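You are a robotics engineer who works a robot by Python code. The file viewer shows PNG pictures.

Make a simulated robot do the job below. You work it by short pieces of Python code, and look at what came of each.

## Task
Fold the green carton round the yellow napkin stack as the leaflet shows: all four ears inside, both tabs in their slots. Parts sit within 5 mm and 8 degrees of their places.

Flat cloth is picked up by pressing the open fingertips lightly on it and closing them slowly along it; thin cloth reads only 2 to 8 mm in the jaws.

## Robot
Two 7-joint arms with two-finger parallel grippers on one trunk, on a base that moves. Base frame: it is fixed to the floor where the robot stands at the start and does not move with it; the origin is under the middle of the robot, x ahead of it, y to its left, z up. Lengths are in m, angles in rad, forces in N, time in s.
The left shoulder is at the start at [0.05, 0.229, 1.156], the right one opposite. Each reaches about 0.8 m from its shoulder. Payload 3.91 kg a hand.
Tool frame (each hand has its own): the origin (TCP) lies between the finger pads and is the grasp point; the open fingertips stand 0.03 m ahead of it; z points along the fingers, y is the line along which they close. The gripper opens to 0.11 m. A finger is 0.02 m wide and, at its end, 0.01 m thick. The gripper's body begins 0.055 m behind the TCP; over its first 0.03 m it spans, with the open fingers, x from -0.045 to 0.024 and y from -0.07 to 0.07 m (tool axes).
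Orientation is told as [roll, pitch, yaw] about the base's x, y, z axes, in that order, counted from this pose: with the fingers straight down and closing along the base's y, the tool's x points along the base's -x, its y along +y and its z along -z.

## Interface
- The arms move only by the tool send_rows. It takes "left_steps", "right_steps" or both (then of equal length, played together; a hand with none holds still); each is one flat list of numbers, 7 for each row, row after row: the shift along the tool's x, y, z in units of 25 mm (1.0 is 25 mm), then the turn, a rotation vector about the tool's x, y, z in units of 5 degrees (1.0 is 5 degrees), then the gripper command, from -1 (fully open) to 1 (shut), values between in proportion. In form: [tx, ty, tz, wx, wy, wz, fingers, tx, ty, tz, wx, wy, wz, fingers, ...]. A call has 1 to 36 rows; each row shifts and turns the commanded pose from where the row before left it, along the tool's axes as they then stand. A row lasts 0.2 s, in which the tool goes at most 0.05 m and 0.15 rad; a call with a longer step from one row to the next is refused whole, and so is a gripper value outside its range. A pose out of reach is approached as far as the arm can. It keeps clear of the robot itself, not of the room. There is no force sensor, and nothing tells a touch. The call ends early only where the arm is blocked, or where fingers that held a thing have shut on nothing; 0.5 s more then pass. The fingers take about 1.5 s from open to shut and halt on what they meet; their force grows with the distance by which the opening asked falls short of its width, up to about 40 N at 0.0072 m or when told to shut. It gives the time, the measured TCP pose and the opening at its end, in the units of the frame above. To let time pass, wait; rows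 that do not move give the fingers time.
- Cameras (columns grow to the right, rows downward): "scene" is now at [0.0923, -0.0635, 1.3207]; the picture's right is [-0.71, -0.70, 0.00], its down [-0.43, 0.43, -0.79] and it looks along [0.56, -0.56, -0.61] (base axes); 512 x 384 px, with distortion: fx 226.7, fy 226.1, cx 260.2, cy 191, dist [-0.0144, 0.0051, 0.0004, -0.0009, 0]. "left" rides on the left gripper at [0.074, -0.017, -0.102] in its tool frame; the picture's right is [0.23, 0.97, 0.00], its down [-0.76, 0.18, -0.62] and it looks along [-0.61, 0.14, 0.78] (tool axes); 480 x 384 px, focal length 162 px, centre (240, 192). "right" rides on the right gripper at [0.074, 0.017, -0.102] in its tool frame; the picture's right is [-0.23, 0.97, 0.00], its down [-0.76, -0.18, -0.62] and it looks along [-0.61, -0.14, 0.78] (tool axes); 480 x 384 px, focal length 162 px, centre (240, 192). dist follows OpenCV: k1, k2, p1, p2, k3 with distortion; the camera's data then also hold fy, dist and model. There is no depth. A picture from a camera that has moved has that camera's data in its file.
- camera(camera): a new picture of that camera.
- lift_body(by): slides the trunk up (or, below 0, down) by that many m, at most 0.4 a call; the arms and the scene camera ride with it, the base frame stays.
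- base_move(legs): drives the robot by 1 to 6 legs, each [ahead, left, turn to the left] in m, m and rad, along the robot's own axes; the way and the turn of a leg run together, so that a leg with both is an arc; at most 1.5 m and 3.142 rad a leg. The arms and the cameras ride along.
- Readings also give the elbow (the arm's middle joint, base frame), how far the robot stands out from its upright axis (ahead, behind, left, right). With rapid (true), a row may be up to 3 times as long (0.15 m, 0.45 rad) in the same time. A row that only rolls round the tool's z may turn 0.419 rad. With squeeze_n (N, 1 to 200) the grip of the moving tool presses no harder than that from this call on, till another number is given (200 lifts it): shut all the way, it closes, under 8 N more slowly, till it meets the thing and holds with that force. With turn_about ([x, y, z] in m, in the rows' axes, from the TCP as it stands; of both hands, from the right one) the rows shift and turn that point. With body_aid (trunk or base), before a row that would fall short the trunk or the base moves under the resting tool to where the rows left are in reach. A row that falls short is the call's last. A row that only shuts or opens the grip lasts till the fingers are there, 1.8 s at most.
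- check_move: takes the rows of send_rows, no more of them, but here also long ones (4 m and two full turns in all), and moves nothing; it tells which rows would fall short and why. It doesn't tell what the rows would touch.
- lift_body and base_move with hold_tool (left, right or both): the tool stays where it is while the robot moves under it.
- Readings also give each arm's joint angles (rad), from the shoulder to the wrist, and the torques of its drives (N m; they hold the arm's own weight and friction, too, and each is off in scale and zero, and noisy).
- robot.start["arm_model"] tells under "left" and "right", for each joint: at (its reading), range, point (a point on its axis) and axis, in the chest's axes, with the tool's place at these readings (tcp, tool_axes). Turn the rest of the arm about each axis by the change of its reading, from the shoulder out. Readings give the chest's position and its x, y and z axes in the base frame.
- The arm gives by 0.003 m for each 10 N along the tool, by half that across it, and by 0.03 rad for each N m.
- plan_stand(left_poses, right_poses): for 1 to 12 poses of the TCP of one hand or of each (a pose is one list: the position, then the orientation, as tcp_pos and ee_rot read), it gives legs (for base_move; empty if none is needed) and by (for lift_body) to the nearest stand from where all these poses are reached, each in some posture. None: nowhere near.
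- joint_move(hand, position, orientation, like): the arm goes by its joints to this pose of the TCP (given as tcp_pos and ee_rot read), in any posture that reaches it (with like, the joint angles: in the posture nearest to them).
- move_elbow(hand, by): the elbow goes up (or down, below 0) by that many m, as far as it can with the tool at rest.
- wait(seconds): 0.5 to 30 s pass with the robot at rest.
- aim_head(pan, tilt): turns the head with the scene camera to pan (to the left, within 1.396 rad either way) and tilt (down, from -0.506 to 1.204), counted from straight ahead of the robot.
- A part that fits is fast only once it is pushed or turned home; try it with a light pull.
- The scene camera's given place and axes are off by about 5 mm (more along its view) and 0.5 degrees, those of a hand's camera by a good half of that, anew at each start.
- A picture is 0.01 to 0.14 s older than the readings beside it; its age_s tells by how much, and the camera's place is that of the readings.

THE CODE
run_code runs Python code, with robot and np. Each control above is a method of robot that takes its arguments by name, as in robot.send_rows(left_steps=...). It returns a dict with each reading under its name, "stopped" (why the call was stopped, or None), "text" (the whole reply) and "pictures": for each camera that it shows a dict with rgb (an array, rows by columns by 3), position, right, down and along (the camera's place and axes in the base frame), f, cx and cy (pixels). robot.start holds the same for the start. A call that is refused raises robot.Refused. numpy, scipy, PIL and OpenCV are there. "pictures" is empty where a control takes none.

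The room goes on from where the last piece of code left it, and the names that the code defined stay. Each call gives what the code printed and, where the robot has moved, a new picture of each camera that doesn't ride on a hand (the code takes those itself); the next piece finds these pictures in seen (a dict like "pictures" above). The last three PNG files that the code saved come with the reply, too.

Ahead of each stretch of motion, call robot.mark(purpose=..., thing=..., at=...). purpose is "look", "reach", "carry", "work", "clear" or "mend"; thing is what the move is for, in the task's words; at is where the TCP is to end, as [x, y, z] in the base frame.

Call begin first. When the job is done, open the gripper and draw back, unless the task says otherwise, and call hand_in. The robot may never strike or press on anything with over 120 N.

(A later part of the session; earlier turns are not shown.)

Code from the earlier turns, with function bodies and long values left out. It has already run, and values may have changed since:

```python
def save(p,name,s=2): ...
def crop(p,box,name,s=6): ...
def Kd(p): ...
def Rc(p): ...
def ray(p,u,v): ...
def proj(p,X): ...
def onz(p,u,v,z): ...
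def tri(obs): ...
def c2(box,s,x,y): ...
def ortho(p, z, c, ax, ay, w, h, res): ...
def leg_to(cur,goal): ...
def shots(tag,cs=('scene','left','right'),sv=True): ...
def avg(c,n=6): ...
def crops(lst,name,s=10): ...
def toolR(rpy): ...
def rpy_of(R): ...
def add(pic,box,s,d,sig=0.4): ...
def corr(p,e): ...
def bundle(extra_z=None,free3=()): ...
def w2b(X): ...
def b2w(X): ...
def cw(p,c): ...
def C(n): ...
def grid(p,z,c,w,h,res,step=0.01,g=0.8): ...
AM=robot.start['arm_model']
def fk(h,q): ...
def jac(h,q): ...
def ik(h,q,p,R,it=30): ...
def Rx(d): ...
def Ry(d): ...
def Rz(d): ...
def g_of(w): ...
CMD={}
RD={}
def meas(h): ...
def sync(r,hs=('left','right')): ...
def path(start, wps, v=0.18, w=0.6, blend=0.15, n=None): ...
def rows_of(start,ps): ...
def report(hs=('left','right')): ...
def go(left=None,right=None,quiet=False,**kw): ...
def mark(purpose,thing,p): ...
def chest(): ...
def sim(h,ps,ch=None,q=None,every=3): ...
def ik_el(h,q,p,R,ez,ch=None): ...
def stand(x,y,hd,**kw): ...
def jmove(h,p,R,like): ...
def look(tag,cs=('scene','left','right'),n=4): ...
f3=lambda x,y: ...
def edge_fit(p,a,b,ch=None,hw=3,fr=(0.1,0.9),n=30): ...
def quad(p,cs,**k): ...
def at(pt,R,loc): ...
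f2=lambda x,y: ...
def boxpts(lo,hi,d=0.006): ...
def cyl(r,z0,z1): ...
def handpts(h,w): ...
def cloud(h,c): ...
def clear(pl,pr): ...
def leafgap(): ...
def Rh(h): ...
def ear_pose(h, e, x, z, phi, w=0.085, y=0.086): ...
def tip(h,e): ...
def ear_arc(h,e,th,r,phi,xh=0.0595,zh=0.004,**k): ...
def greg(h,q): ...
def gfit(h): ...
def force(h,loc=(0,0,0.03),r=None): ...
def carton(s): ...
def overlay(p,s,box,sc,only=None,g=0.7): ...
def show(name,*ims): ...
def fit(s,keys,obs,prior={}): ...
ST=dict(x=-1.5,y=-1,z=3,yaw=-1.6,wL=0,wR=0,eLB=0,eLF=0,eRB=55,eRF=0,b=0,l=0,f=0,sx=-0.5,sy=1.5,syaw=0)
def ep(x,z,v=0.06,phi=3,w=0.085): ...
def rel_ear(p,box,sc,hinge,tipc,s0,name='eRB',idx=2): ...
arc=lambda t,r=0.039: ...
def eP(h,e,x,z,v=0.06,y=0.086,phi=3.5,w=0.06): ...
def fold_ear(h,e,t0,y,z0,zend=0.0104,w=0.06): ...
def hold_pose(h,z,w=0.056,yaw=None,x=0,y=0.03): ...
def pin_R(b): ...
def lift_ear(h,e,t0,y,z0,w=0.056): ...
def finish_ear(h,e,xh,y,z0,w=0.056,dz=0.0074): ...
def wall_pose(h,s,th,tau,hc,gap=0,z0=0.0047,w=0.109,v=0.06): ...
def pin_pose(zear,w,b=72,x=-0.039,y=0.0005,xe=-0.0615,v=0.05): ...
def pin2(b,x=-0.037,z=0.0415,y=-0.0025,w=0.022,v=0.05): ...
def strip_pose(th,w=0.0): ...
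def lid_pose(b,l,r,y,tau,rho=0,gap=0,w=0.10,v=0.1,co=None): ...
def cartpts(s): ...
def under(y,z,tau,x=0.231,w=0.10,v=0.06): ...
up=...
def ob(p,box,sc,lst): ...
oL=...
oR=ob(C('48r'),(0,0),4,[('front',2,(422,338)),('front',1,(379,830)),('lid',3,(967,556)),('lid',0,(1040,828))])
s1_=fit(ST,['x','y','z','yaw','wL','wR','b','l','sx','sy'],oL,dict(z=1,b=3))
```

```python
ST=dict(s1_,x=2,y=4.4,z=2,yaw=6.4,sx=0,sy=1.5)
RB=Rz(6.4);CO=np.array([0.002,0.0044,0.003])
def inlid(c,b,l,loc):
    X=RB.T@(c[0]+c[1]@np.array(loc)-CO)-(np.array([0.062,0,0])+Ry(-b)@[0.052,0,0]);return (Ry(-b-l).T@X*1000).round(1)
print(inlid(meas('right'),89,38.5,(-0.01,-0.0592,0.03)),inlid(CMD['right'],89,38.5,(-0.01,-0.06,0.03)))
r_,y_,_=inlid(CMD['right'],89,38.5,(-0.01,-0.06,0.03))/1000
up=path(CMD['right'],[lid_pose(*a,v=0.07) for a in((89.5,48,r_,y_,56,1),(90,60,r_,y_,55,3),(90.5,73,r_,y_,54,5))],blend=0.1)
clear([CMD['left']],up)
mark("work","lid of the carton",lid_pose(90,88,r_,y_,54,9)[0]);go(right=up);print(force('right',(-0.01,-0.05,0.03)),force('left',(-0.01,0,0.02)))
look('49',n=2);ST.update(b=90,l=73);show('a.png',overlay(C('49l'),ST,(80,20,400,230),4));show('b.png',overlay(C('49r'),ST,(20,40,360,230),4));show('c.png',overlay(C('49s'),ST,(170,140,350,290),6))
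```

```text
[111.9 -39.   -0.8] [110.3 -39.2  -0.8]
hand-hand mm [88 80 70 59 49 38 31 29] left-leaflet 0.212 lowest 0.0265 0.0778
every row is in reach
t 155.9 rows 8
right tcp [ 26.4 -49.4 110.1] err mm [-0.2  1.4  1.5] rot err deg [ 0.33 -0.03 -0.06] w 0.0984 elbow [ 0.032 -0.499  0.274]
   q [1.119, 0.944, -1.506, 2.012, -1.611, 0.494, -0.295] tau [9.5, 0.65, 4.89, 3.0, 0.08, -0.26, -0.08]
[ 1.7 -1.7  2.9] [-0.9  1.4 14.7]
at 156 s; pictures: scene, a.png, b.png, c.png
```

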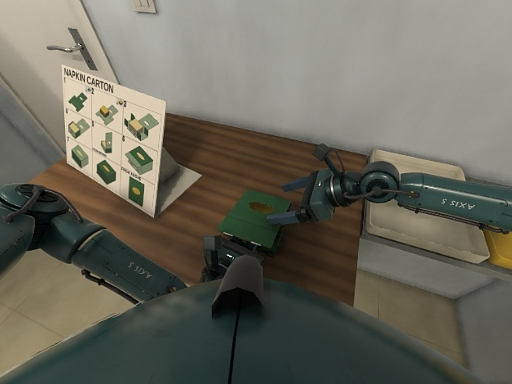

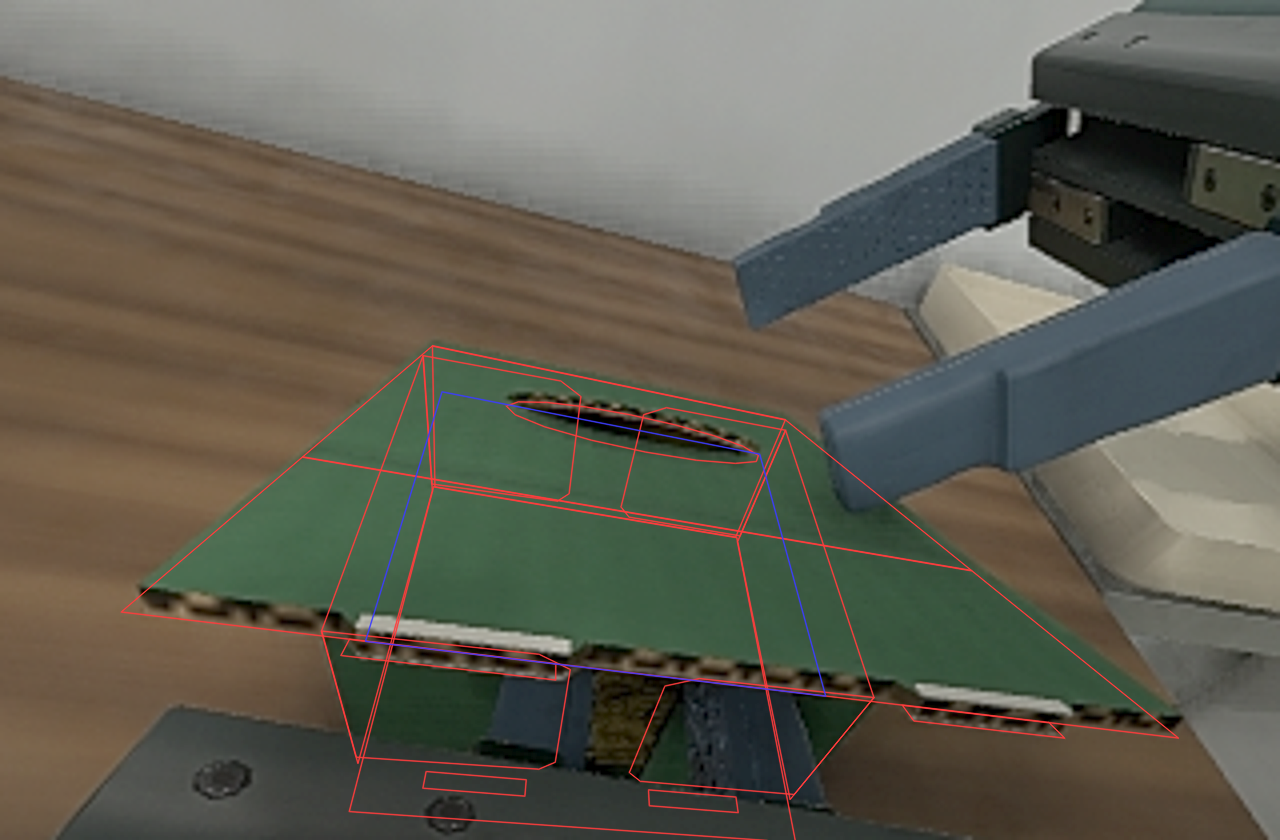

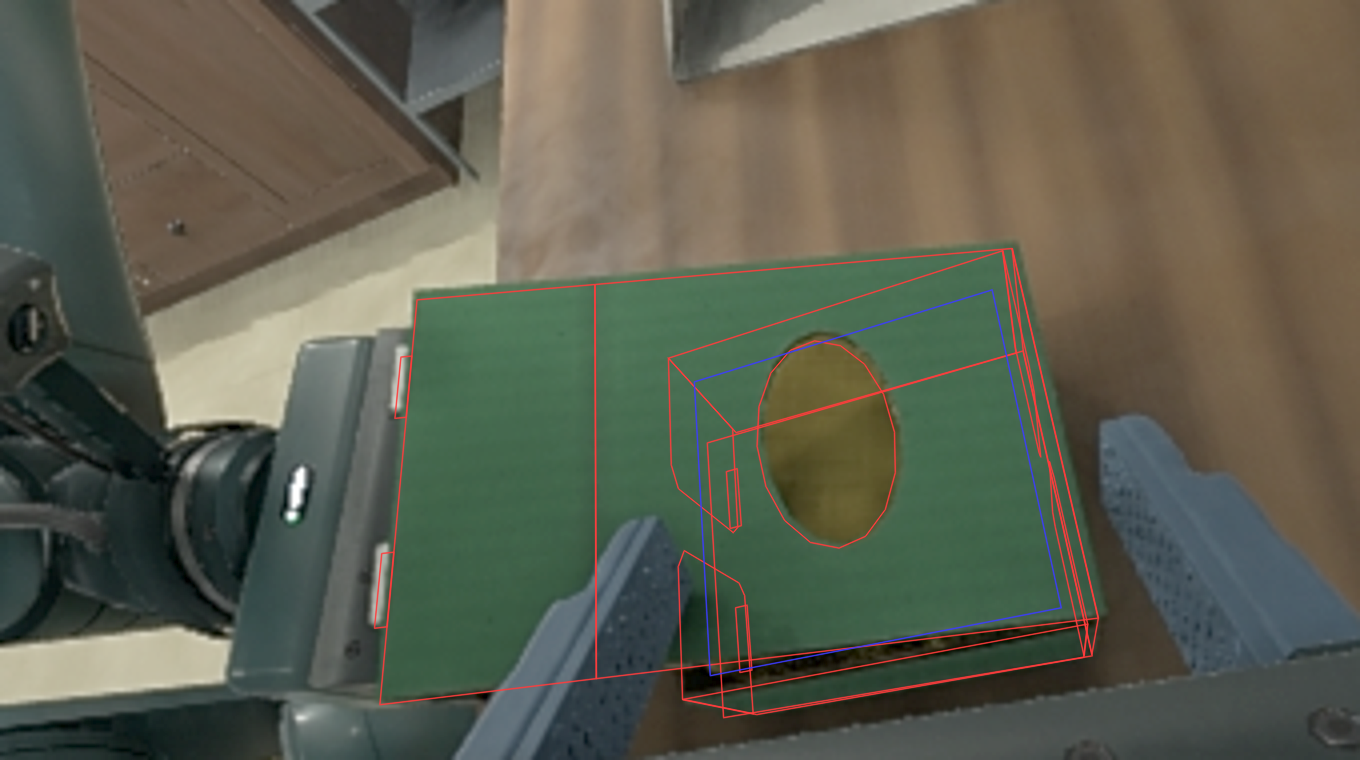

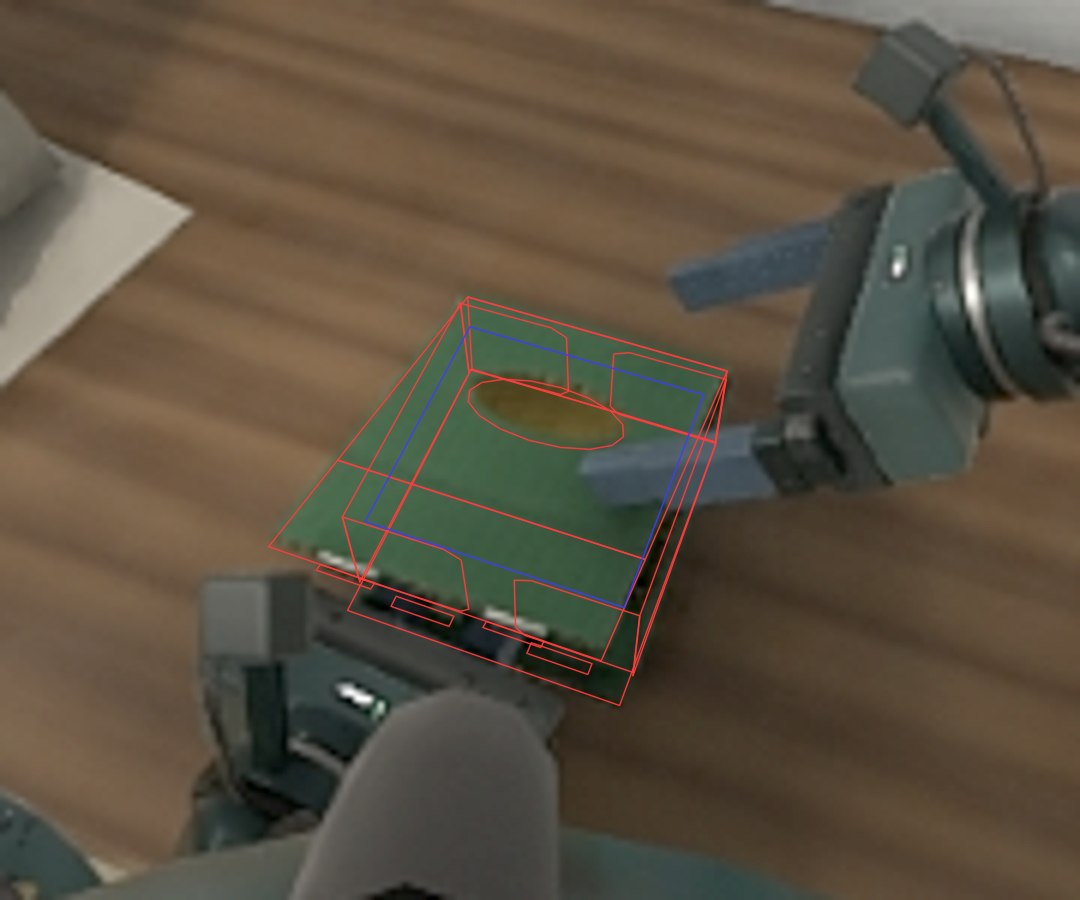

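```python
p,R,w=CMD['left']
mark("clear","front ears of the carton",p+[-0.09,0,0.03])
pl=path(CMD['left'],[(p+[0.001,0,0.0155],R,w,0.02)],blend=0.08)
pl2=path(pl[-1],[(p+[-0.04,0,0.024],R,w,0.08),(p+[-0.092,-0.005,0.036],R,w,0.08)],blend=0.08)
clear(pl+pl2,[CMD['right']])
go(left=pl);print(force('left',(-0.01,0,0.005)),force('right',(-0.01,-0.05,0.03)))
look('50',n=2);show('a.png',overlay(C('50l'),None,(80,60,400,230),4));show('b.png',overlay(C('50r'),None,(80,70,340,230),5))
```

```text
hand-hand mm [28 26 24 21 19 19 19 21 31 43 57 71 84 87] left-leaflet 0.213 lowest 0.0274 0.0778
left hand would fall short: row 12, 13, 14 (row 12: the arm would meet the robot's body; short by 0.01 m and 0.0 rad; no clear posture reaches the last pose from here; it does with the base -0.071 m ahead and 0.071 to the left; it does with the tool turned by [-0.052, 0.035, -0.262] rad about the base axes; with body_aid the robot looks for a place from which the rows are in reach)
t 157.3 rows 6
left tcp [-62.6  -2.   72.3] err mm [ 0.4  0.8 -1.2] rot err deg [ 0.17 -0.    0.17] w 0.0221 elbow [-0.275  0.273  0.23 ]
   q [1.143, 0.471, -2.183, 2.192, -0.623, -1.473, -1.244] tau [8.98, -1.21, 5.15, 5.13, -0.78, -0.36, -0.1]
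[-0.9 -0.1 -0. ] [ 0.5 -0.6  1.4]
at 157 s; pictures: scene, a.png, b.png
```

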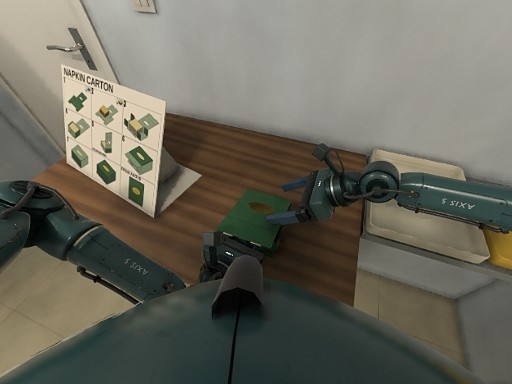

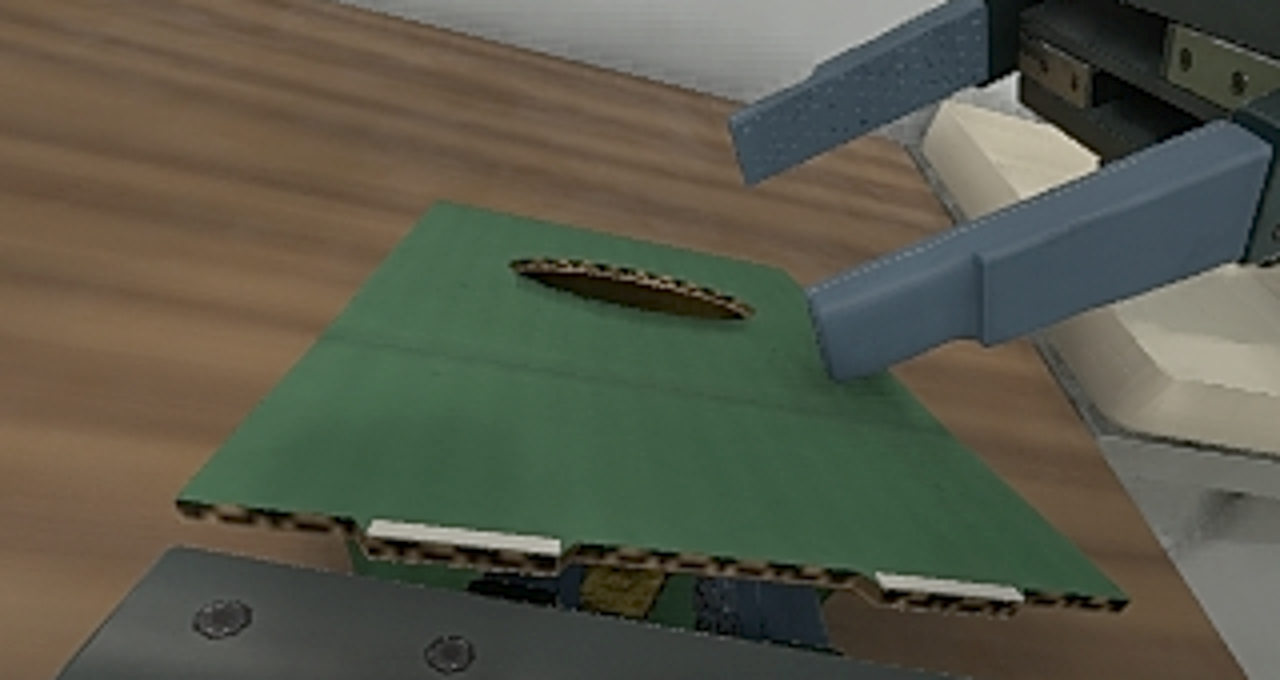

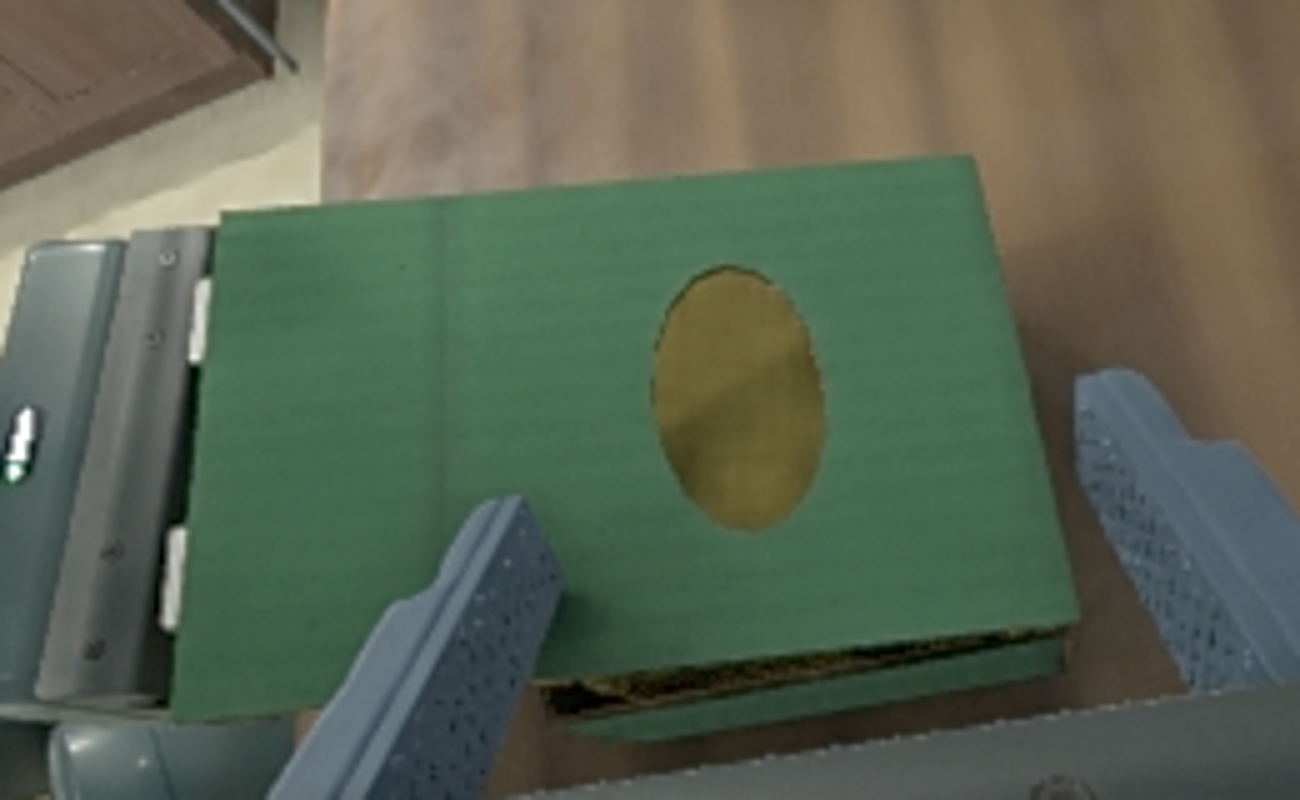

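```python
p,R,w=CMD['left'];t0_=p+R@(-0.01,0,0.03);print(t0_)
def lp(pt,yaw,b,w=0.022,v=0.08):
    R=Rz(yaw)@pin_R(b);return (at(pt,R,(-0.01,0,0.03)),R,w,v)
def front_pose(f,d,rc,b=45,y=-0.012,gap=0,yaw=0,w=0.022,v=0.05):
    t=np.radians(f);H=np.array([-0.064,y,0.052+d]);u=np.array([-np.cos(t),0,-np.sin(t)]);n=np.array([-np.sin(t),0,np.cos(t)])
    c=H+u*rc+n*(0.002+gap+0.01*abs(np.sin(np.radians(f-b))));R=RB@Rz(yaw)@pin_R(b);return (at(CO+RB@c,R,(0,0,0.03)),R,w,v)
pl=path(CMD['left'],[lp((-0.07,-0.002,0.067),-1,77),lp((-0.10,0.0,0.073),-9,76),lp((-0.128,0.0,0.076),-15,70)],blend=0.08)
pl2=path(pl[-1],[lp((-0.125,-0.01,0.078),-6,52),front_pose(0,0.004,0.035,40,gap=0.006)]+[front_pose(f,d,0.036,b) for f,d,b in((0,-0.002,40),(25,-0.002,42),(50,-0.002,45),(75,0.005,48),(90,0.004,50))],blend=0.08)
clear(pl+pl2,[CMD['right']]);sim('left',pl+pl2,every=4);
print(inlid(meas('right'),90,73.5,(-0.01,-0.0592,0.03)))
```

```text
[-0.036  -0.0025  0.057 ]
hand-hand mm [19 20 29 43 57 72 86 89 88 84 81 76 68 59 51 51 55 59 63 65 61 57 57] left-leaflet 0.214 lowest 0.0153 0.0778
left hand would fall short: row 10, 11, 12, 13 (row 10: joint 4 at its end (1 is at the shoulder); short by 0.006 m and 0.105 rad; another posture of the arm reaches the last pose; with body_aid the robot looks for a place from which the rows are in reach)
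0 [-0.066 -0.003  0.074] q [ 1.15  0.48 -2.19  2.2  -0.62 -1.47 -1.25] e 0.0000 elb [-0.275  0.273  0.231] wr [-0.251 -0.004  0.117]
4 [-0.121  0.003  0.089] q [ 1.21  0.63 -2.34  2.38 -0.78 -1.39 -1.25] e 0.0000 elb [-0.307  0.304  0.253] wr [-0.304  0.028  0.135]
8 [-0.151  0.005  0.096] q [ 1.34  0.72 -2.44  2.51 -0.7  -1.25 -1.29] e 0.0004 elb [-0.325  0.324  0.288] wr [-0.322  0.049  0.166]
9 [-0.148  0.001  0.099] q [ 1.36  0.67 -2.37  2.51 -0.48 -1.31 -1.34] e 0.0198 elb [-0.308  0.317  0.291] wr [-0.307  0.039  0.177]
10 [-0.145 -0.004  0.102] q [ 1.38  0.61 -2.28  2.51 -0.25 -1.39 -1.37] e 0.0321 elb [-0.289  0.307  0.296] wr [-0.289  0.025  0.192]
11 [-0.141 -0.009  0.104] q [ 1.4   0.54 -2.18  2.51 -0.03 -1.45 -1.38] e 0.0309 elb [-0.27   0.296  0.299] wr [-0.274  0.009  0.21 ]
12 [-0.133 -0.012  0.102] q [ 1.39  0.49 -2.1   2.51  0.13 -1.5  -1.37] e 0.0135 elb [-0.255  0.285  0.297] wr [-0.267 -0.006  0.224]
16 [-0.115 -0.021  0.079] q [ 1.34  0.38 -1.99  2.4   0.35 -1.57 -1.32] e 0.0000 elb [-0.232  0.26   0.283] wr [-0.238 -0.035  0.223]
20 [-0.101 -0.019  0.047] q [ 1.27  0.36 -2.1   2.31  0.12 -1.53 -1.27] e 0.0000 elb [-0.235  0.254  0.261] wr [-0.239 -0.035  0.177]
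22 [-0.091 -0.018  0.042] q [ 1.26  0.35 -2.13  2.27  0.04 -1.53 -1.25] e 0.0000 elb [-0.234  0.252  0.257] wr [-0.236 -0.034  0.164]
[110.4 -37.4  -3.6]
at 157 s; pictures: scene
```

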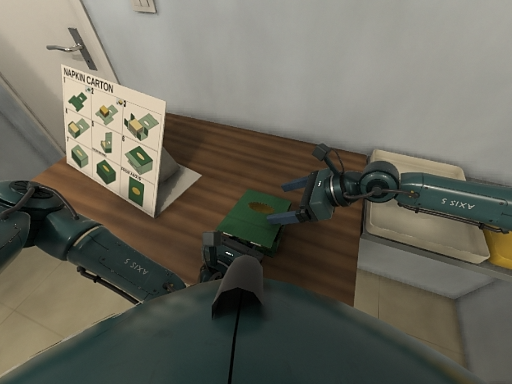

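```python
import inspect
look('51')
show('a.png',overlay(C('51s'),None,(0,0,512,384),3))
show('b.png',overlay(C('51l'),ST,(0,0,480,384),2),overlay(C('51r'),ST,(0,0,480,384),2))
print(RD['left_joint angles'],RD['right_joint angles'],chest())
```

```text
[1.143, 0.471, -2.183, 2.192, -0.623, -1.473, -1.244] [1.121, 0.944, -1.506, 2.014, -1.613, 0.496, -0.293] (array([-0.3847, -0.1821,  0.3574]), array([[ 0.8929, -0.4503, -0.0001],
       [ 0.4503,  0.8929, -0.0001],
       [ 0.0001,  0.    ,  1.    ]]))
at 157 s; pictures: a.png, b.png
```

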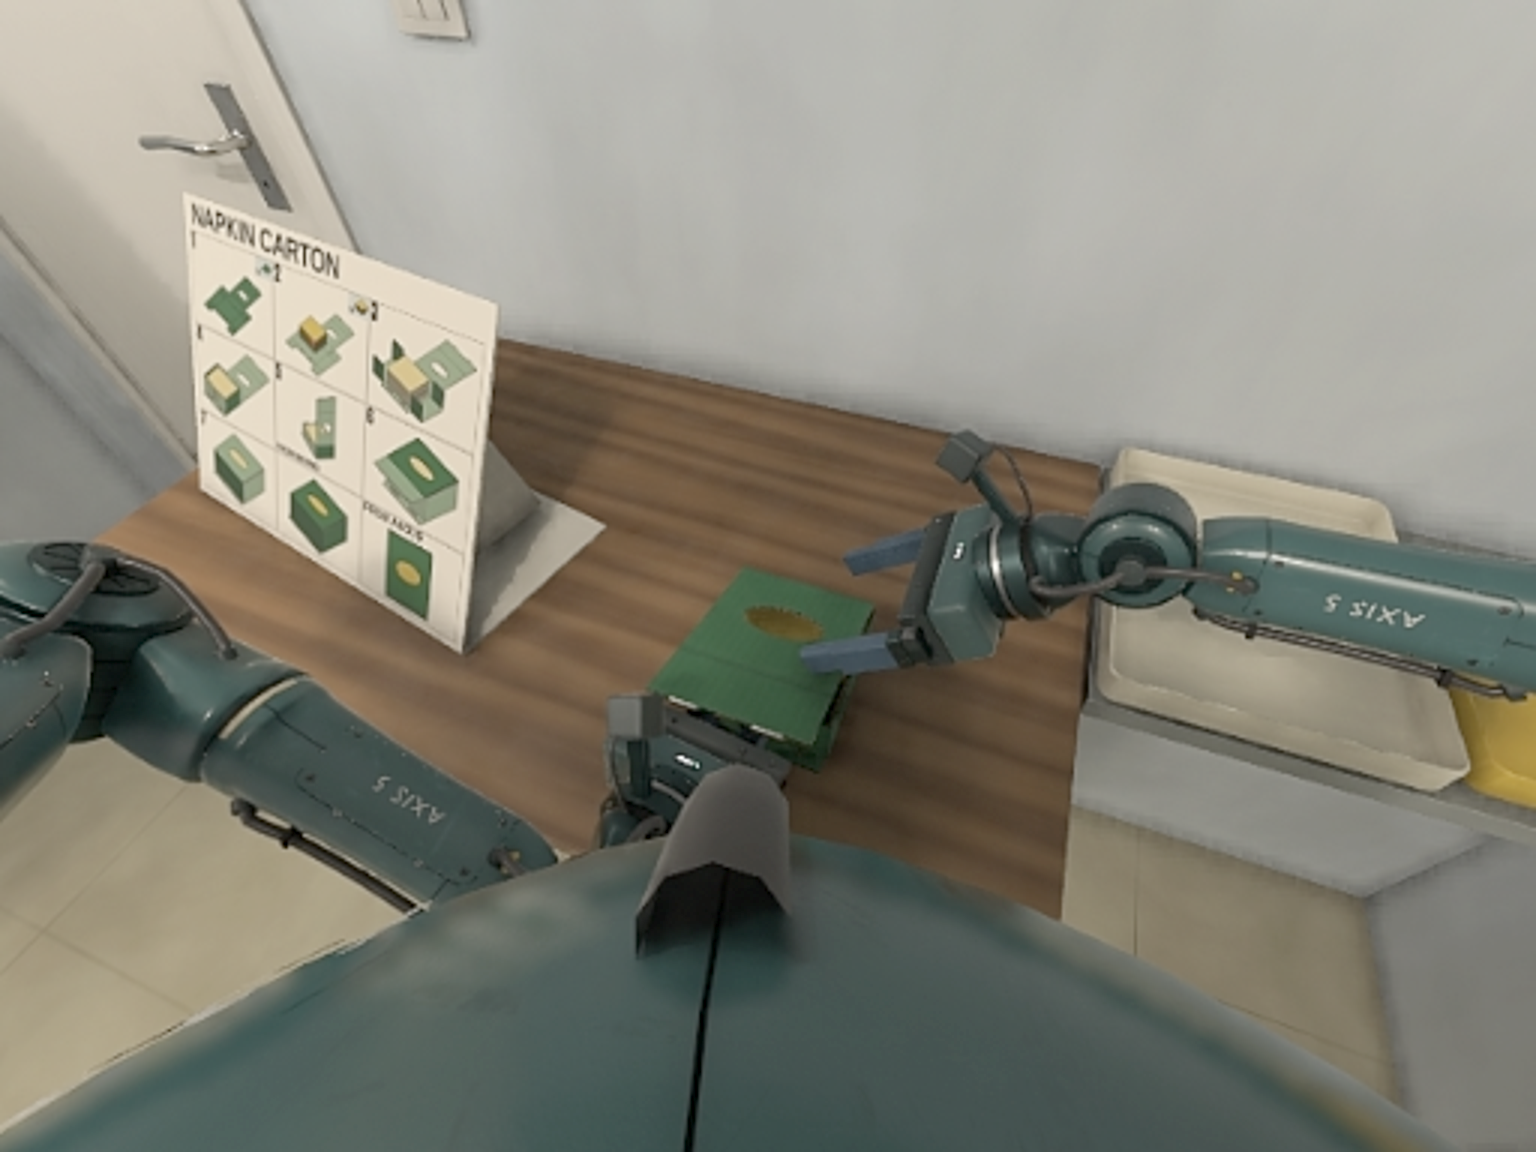

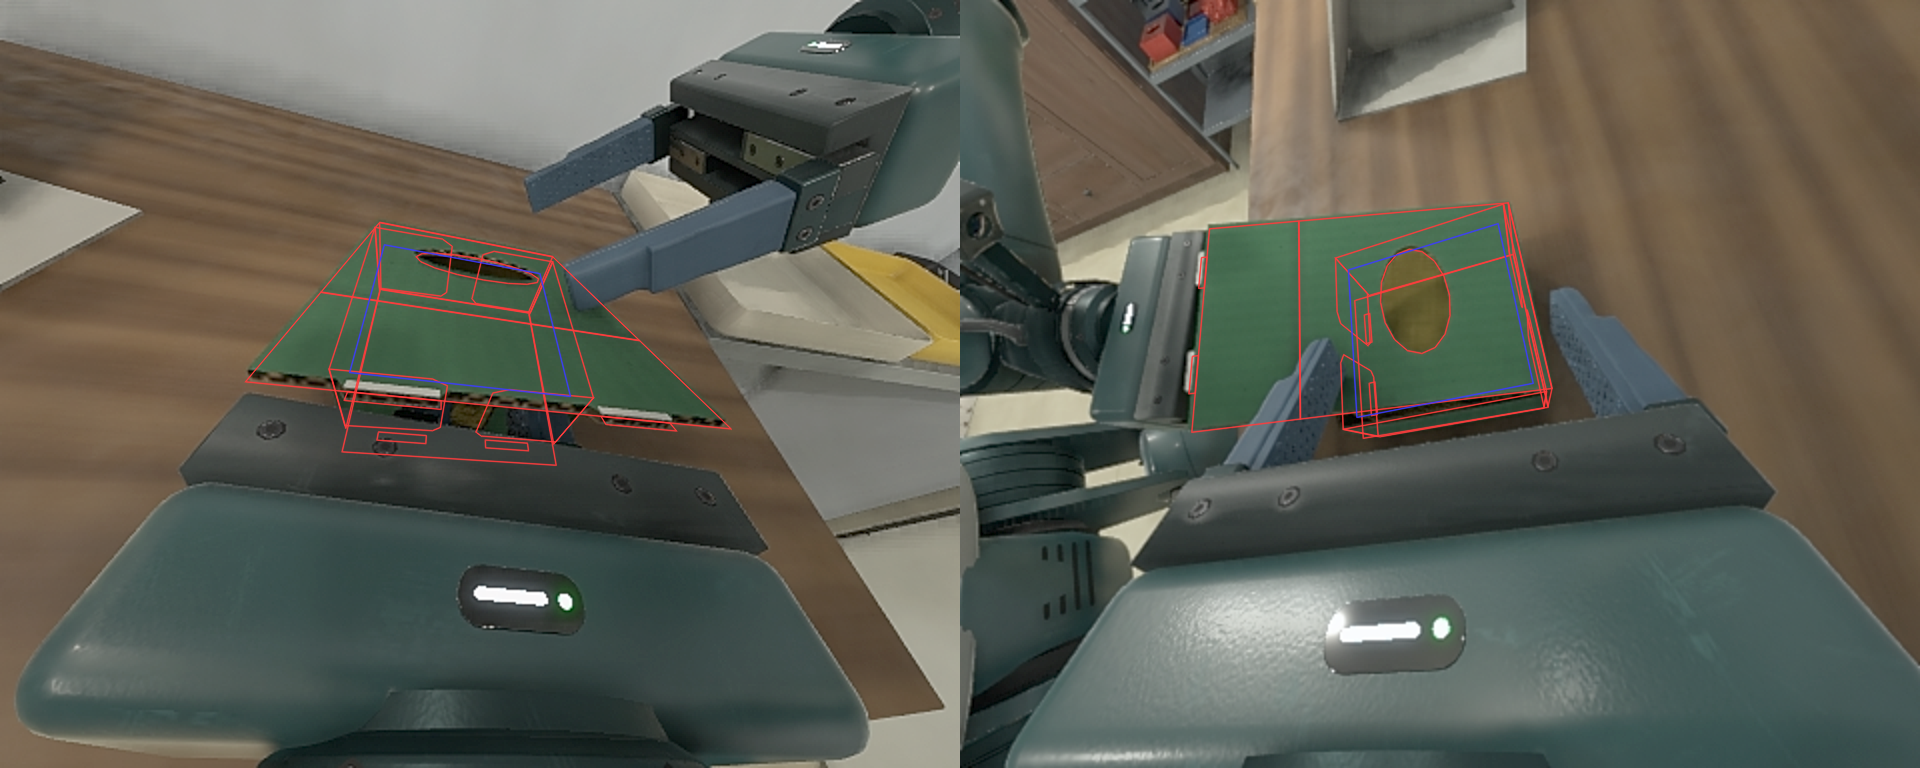

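```python
print(len(pl),pl[-1][0])
pl=path(CMD['left'],[lp((-0.07,-0.002,0.067),-1,77), lp((-0.10,0,0.073),-9,76), lp((-0.128,0,0.076),-15,70)])
q=sim('left',pl)
for b in (45,50,55,60):
  for yaw in (0,-10):
    A=front_pose(0,0.004,0.036,b=b,y=-0.005,gap=0.003,yaw=yaw)
    pl2=path(pl[-1],[A])
    print(b,yaw,A[0].round(3),robot.check_move(left_steps=rows_of(CMD['left'],pl+pl2))['text'][:400])
print(AM['left']['range'])
```

```text
8 [-0.1519  0.0064  0.0957]
0 [-0.064 -0.003  0.074] q [ 1.15  0.47 -2.18  2.2  -0.62 -1.47 -1.24] e 0.0000 elb [-0.274  0.272  0.23 ] wr [-0.249 -0.005  0.117]
3 [-0.1   -0.001  0.084] q [ 1.16  0.55 -2.26  2.31 -0.7  -1.48 -1.26] e 0.0000 elb [-0.291  0.287  0.237] wr [-0.285  0.007  0.127]
6 [-0.143  0.006  0.094] q [ 1.3   0.71 -2.42  2.47 -0.77 -1.28 -1.27] e 0.0000 elb [-0.323  0.32   0.277] wr [-0.319  0.046  0.152]
8 [-0.152  0.006  0.096] q [ 1.34  0.74 -2.45  2.5  -0.75 -1.23 -1.28] e 0.0000 elb [-0.33   0.325  0.287] wr [-0.324  0.053  0.161]
45 0 [-0.118 -0.014  0.092] left hand would fall short: row 12, 13, 14, 15 (row 12: joint 4 at its end (1 is at the shoulder); short by 0.007 m and 0.105 rad; another posture of the arm reaches the last pose; with body_aid the robot looks for a place from which the rows are in reach)
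45 -10 [-0.118 -0.01   0.092] left hand would fall short: row 12, 13, 14 (row 12: joint 4 at its end (1 is at the shoulder); short by 0.008 m and 0.105 rad; another posture of the arm reaches the last pose; with body_aid the robot looks for a place from which the rows are in reach)
50 0 [-0.12  -0.014  0.091] every row is in reach
50 -10 [-0.12  -0.01   0.091] left hand would fall short: row 12 (row 12: joint 4 at its end (1 is at the shoulder); short by 0.003 m and 0.052 rad; another posture of the arm reaches the last pose; with body_aid the robot looks for a place from which the rows are in reach)
55 0 [-0.121 -0.014  0.089] left hand would fall short: row 13, 14, 15 (row 13: the arm would meet the robot's body; short by 0.004 m and 0.035 rad; another posture of the arm reaches the last pose; with body_aid the robot looks for a place from which the rows are in reach)
55 -10 [-0.121 -0.01   0.089] every row is in reach
60 0 [-0.123 -0.015  0.088] left hand would fall short: row 13, 14, 15 (row 13: the arm would meet the robot's body; short by 0.003 m and 0.035 rad; the last pose is in reach with the trunk moved by 0.05 m; with body_aid the robot looks for a place from which the rows are in reach)
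60 -10 [-0.123 -0.01   0.088] every row is in reach
[[-1.15192, 2.96706], [-0.40143, 2.56563], [-2.56563, 2.56563], [0.03491, 2.51327], [-2.86234, 2.86234], [-2.00713, 2.00713], [-3.00197, 3.00197]]
at 157 s; pictures: scene
```

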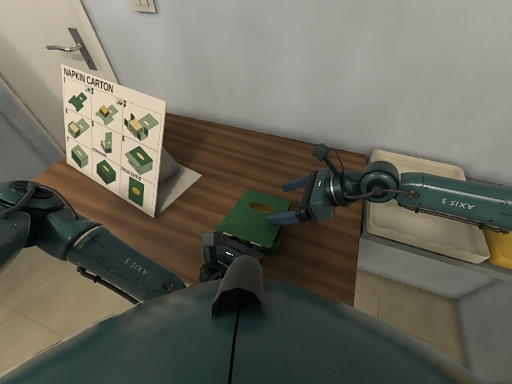

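```python
mark('clear','front ears of the green carton',pl[-1][0])
go(left=pl)
look('52')
show('a.png',overlay(C('52s'),None,(195,170,315,280),8),overlay(C('52s'),ST,(195,170,315,280),8))
show('b.png',overlay(C('52l'),None,(120,90,360,250),8))
show('c.png',overlay(C('52l'),ST,(120,90,360,250),8))
print(force('right'))
```

```text
t 159.4 rows 9
left tcp [-152.5    5.6   95.8] err mm [-0.6 -0.8  0.1] rot err deg [ 0.01 -0.26  0.12] w 0.0221 elbow [-0.387  0.332  0.251]
   q [1.094, 0.89, -2.201, 2.501, -0.757, -1.082, -1.459] tau [5.46, 0.4, 3.45, 6.61, -0.89, -0.25, -0.07]
[0.2 0.4 0.5]
at 159 s; pictures: scene, a.png, b.png, c.png
```

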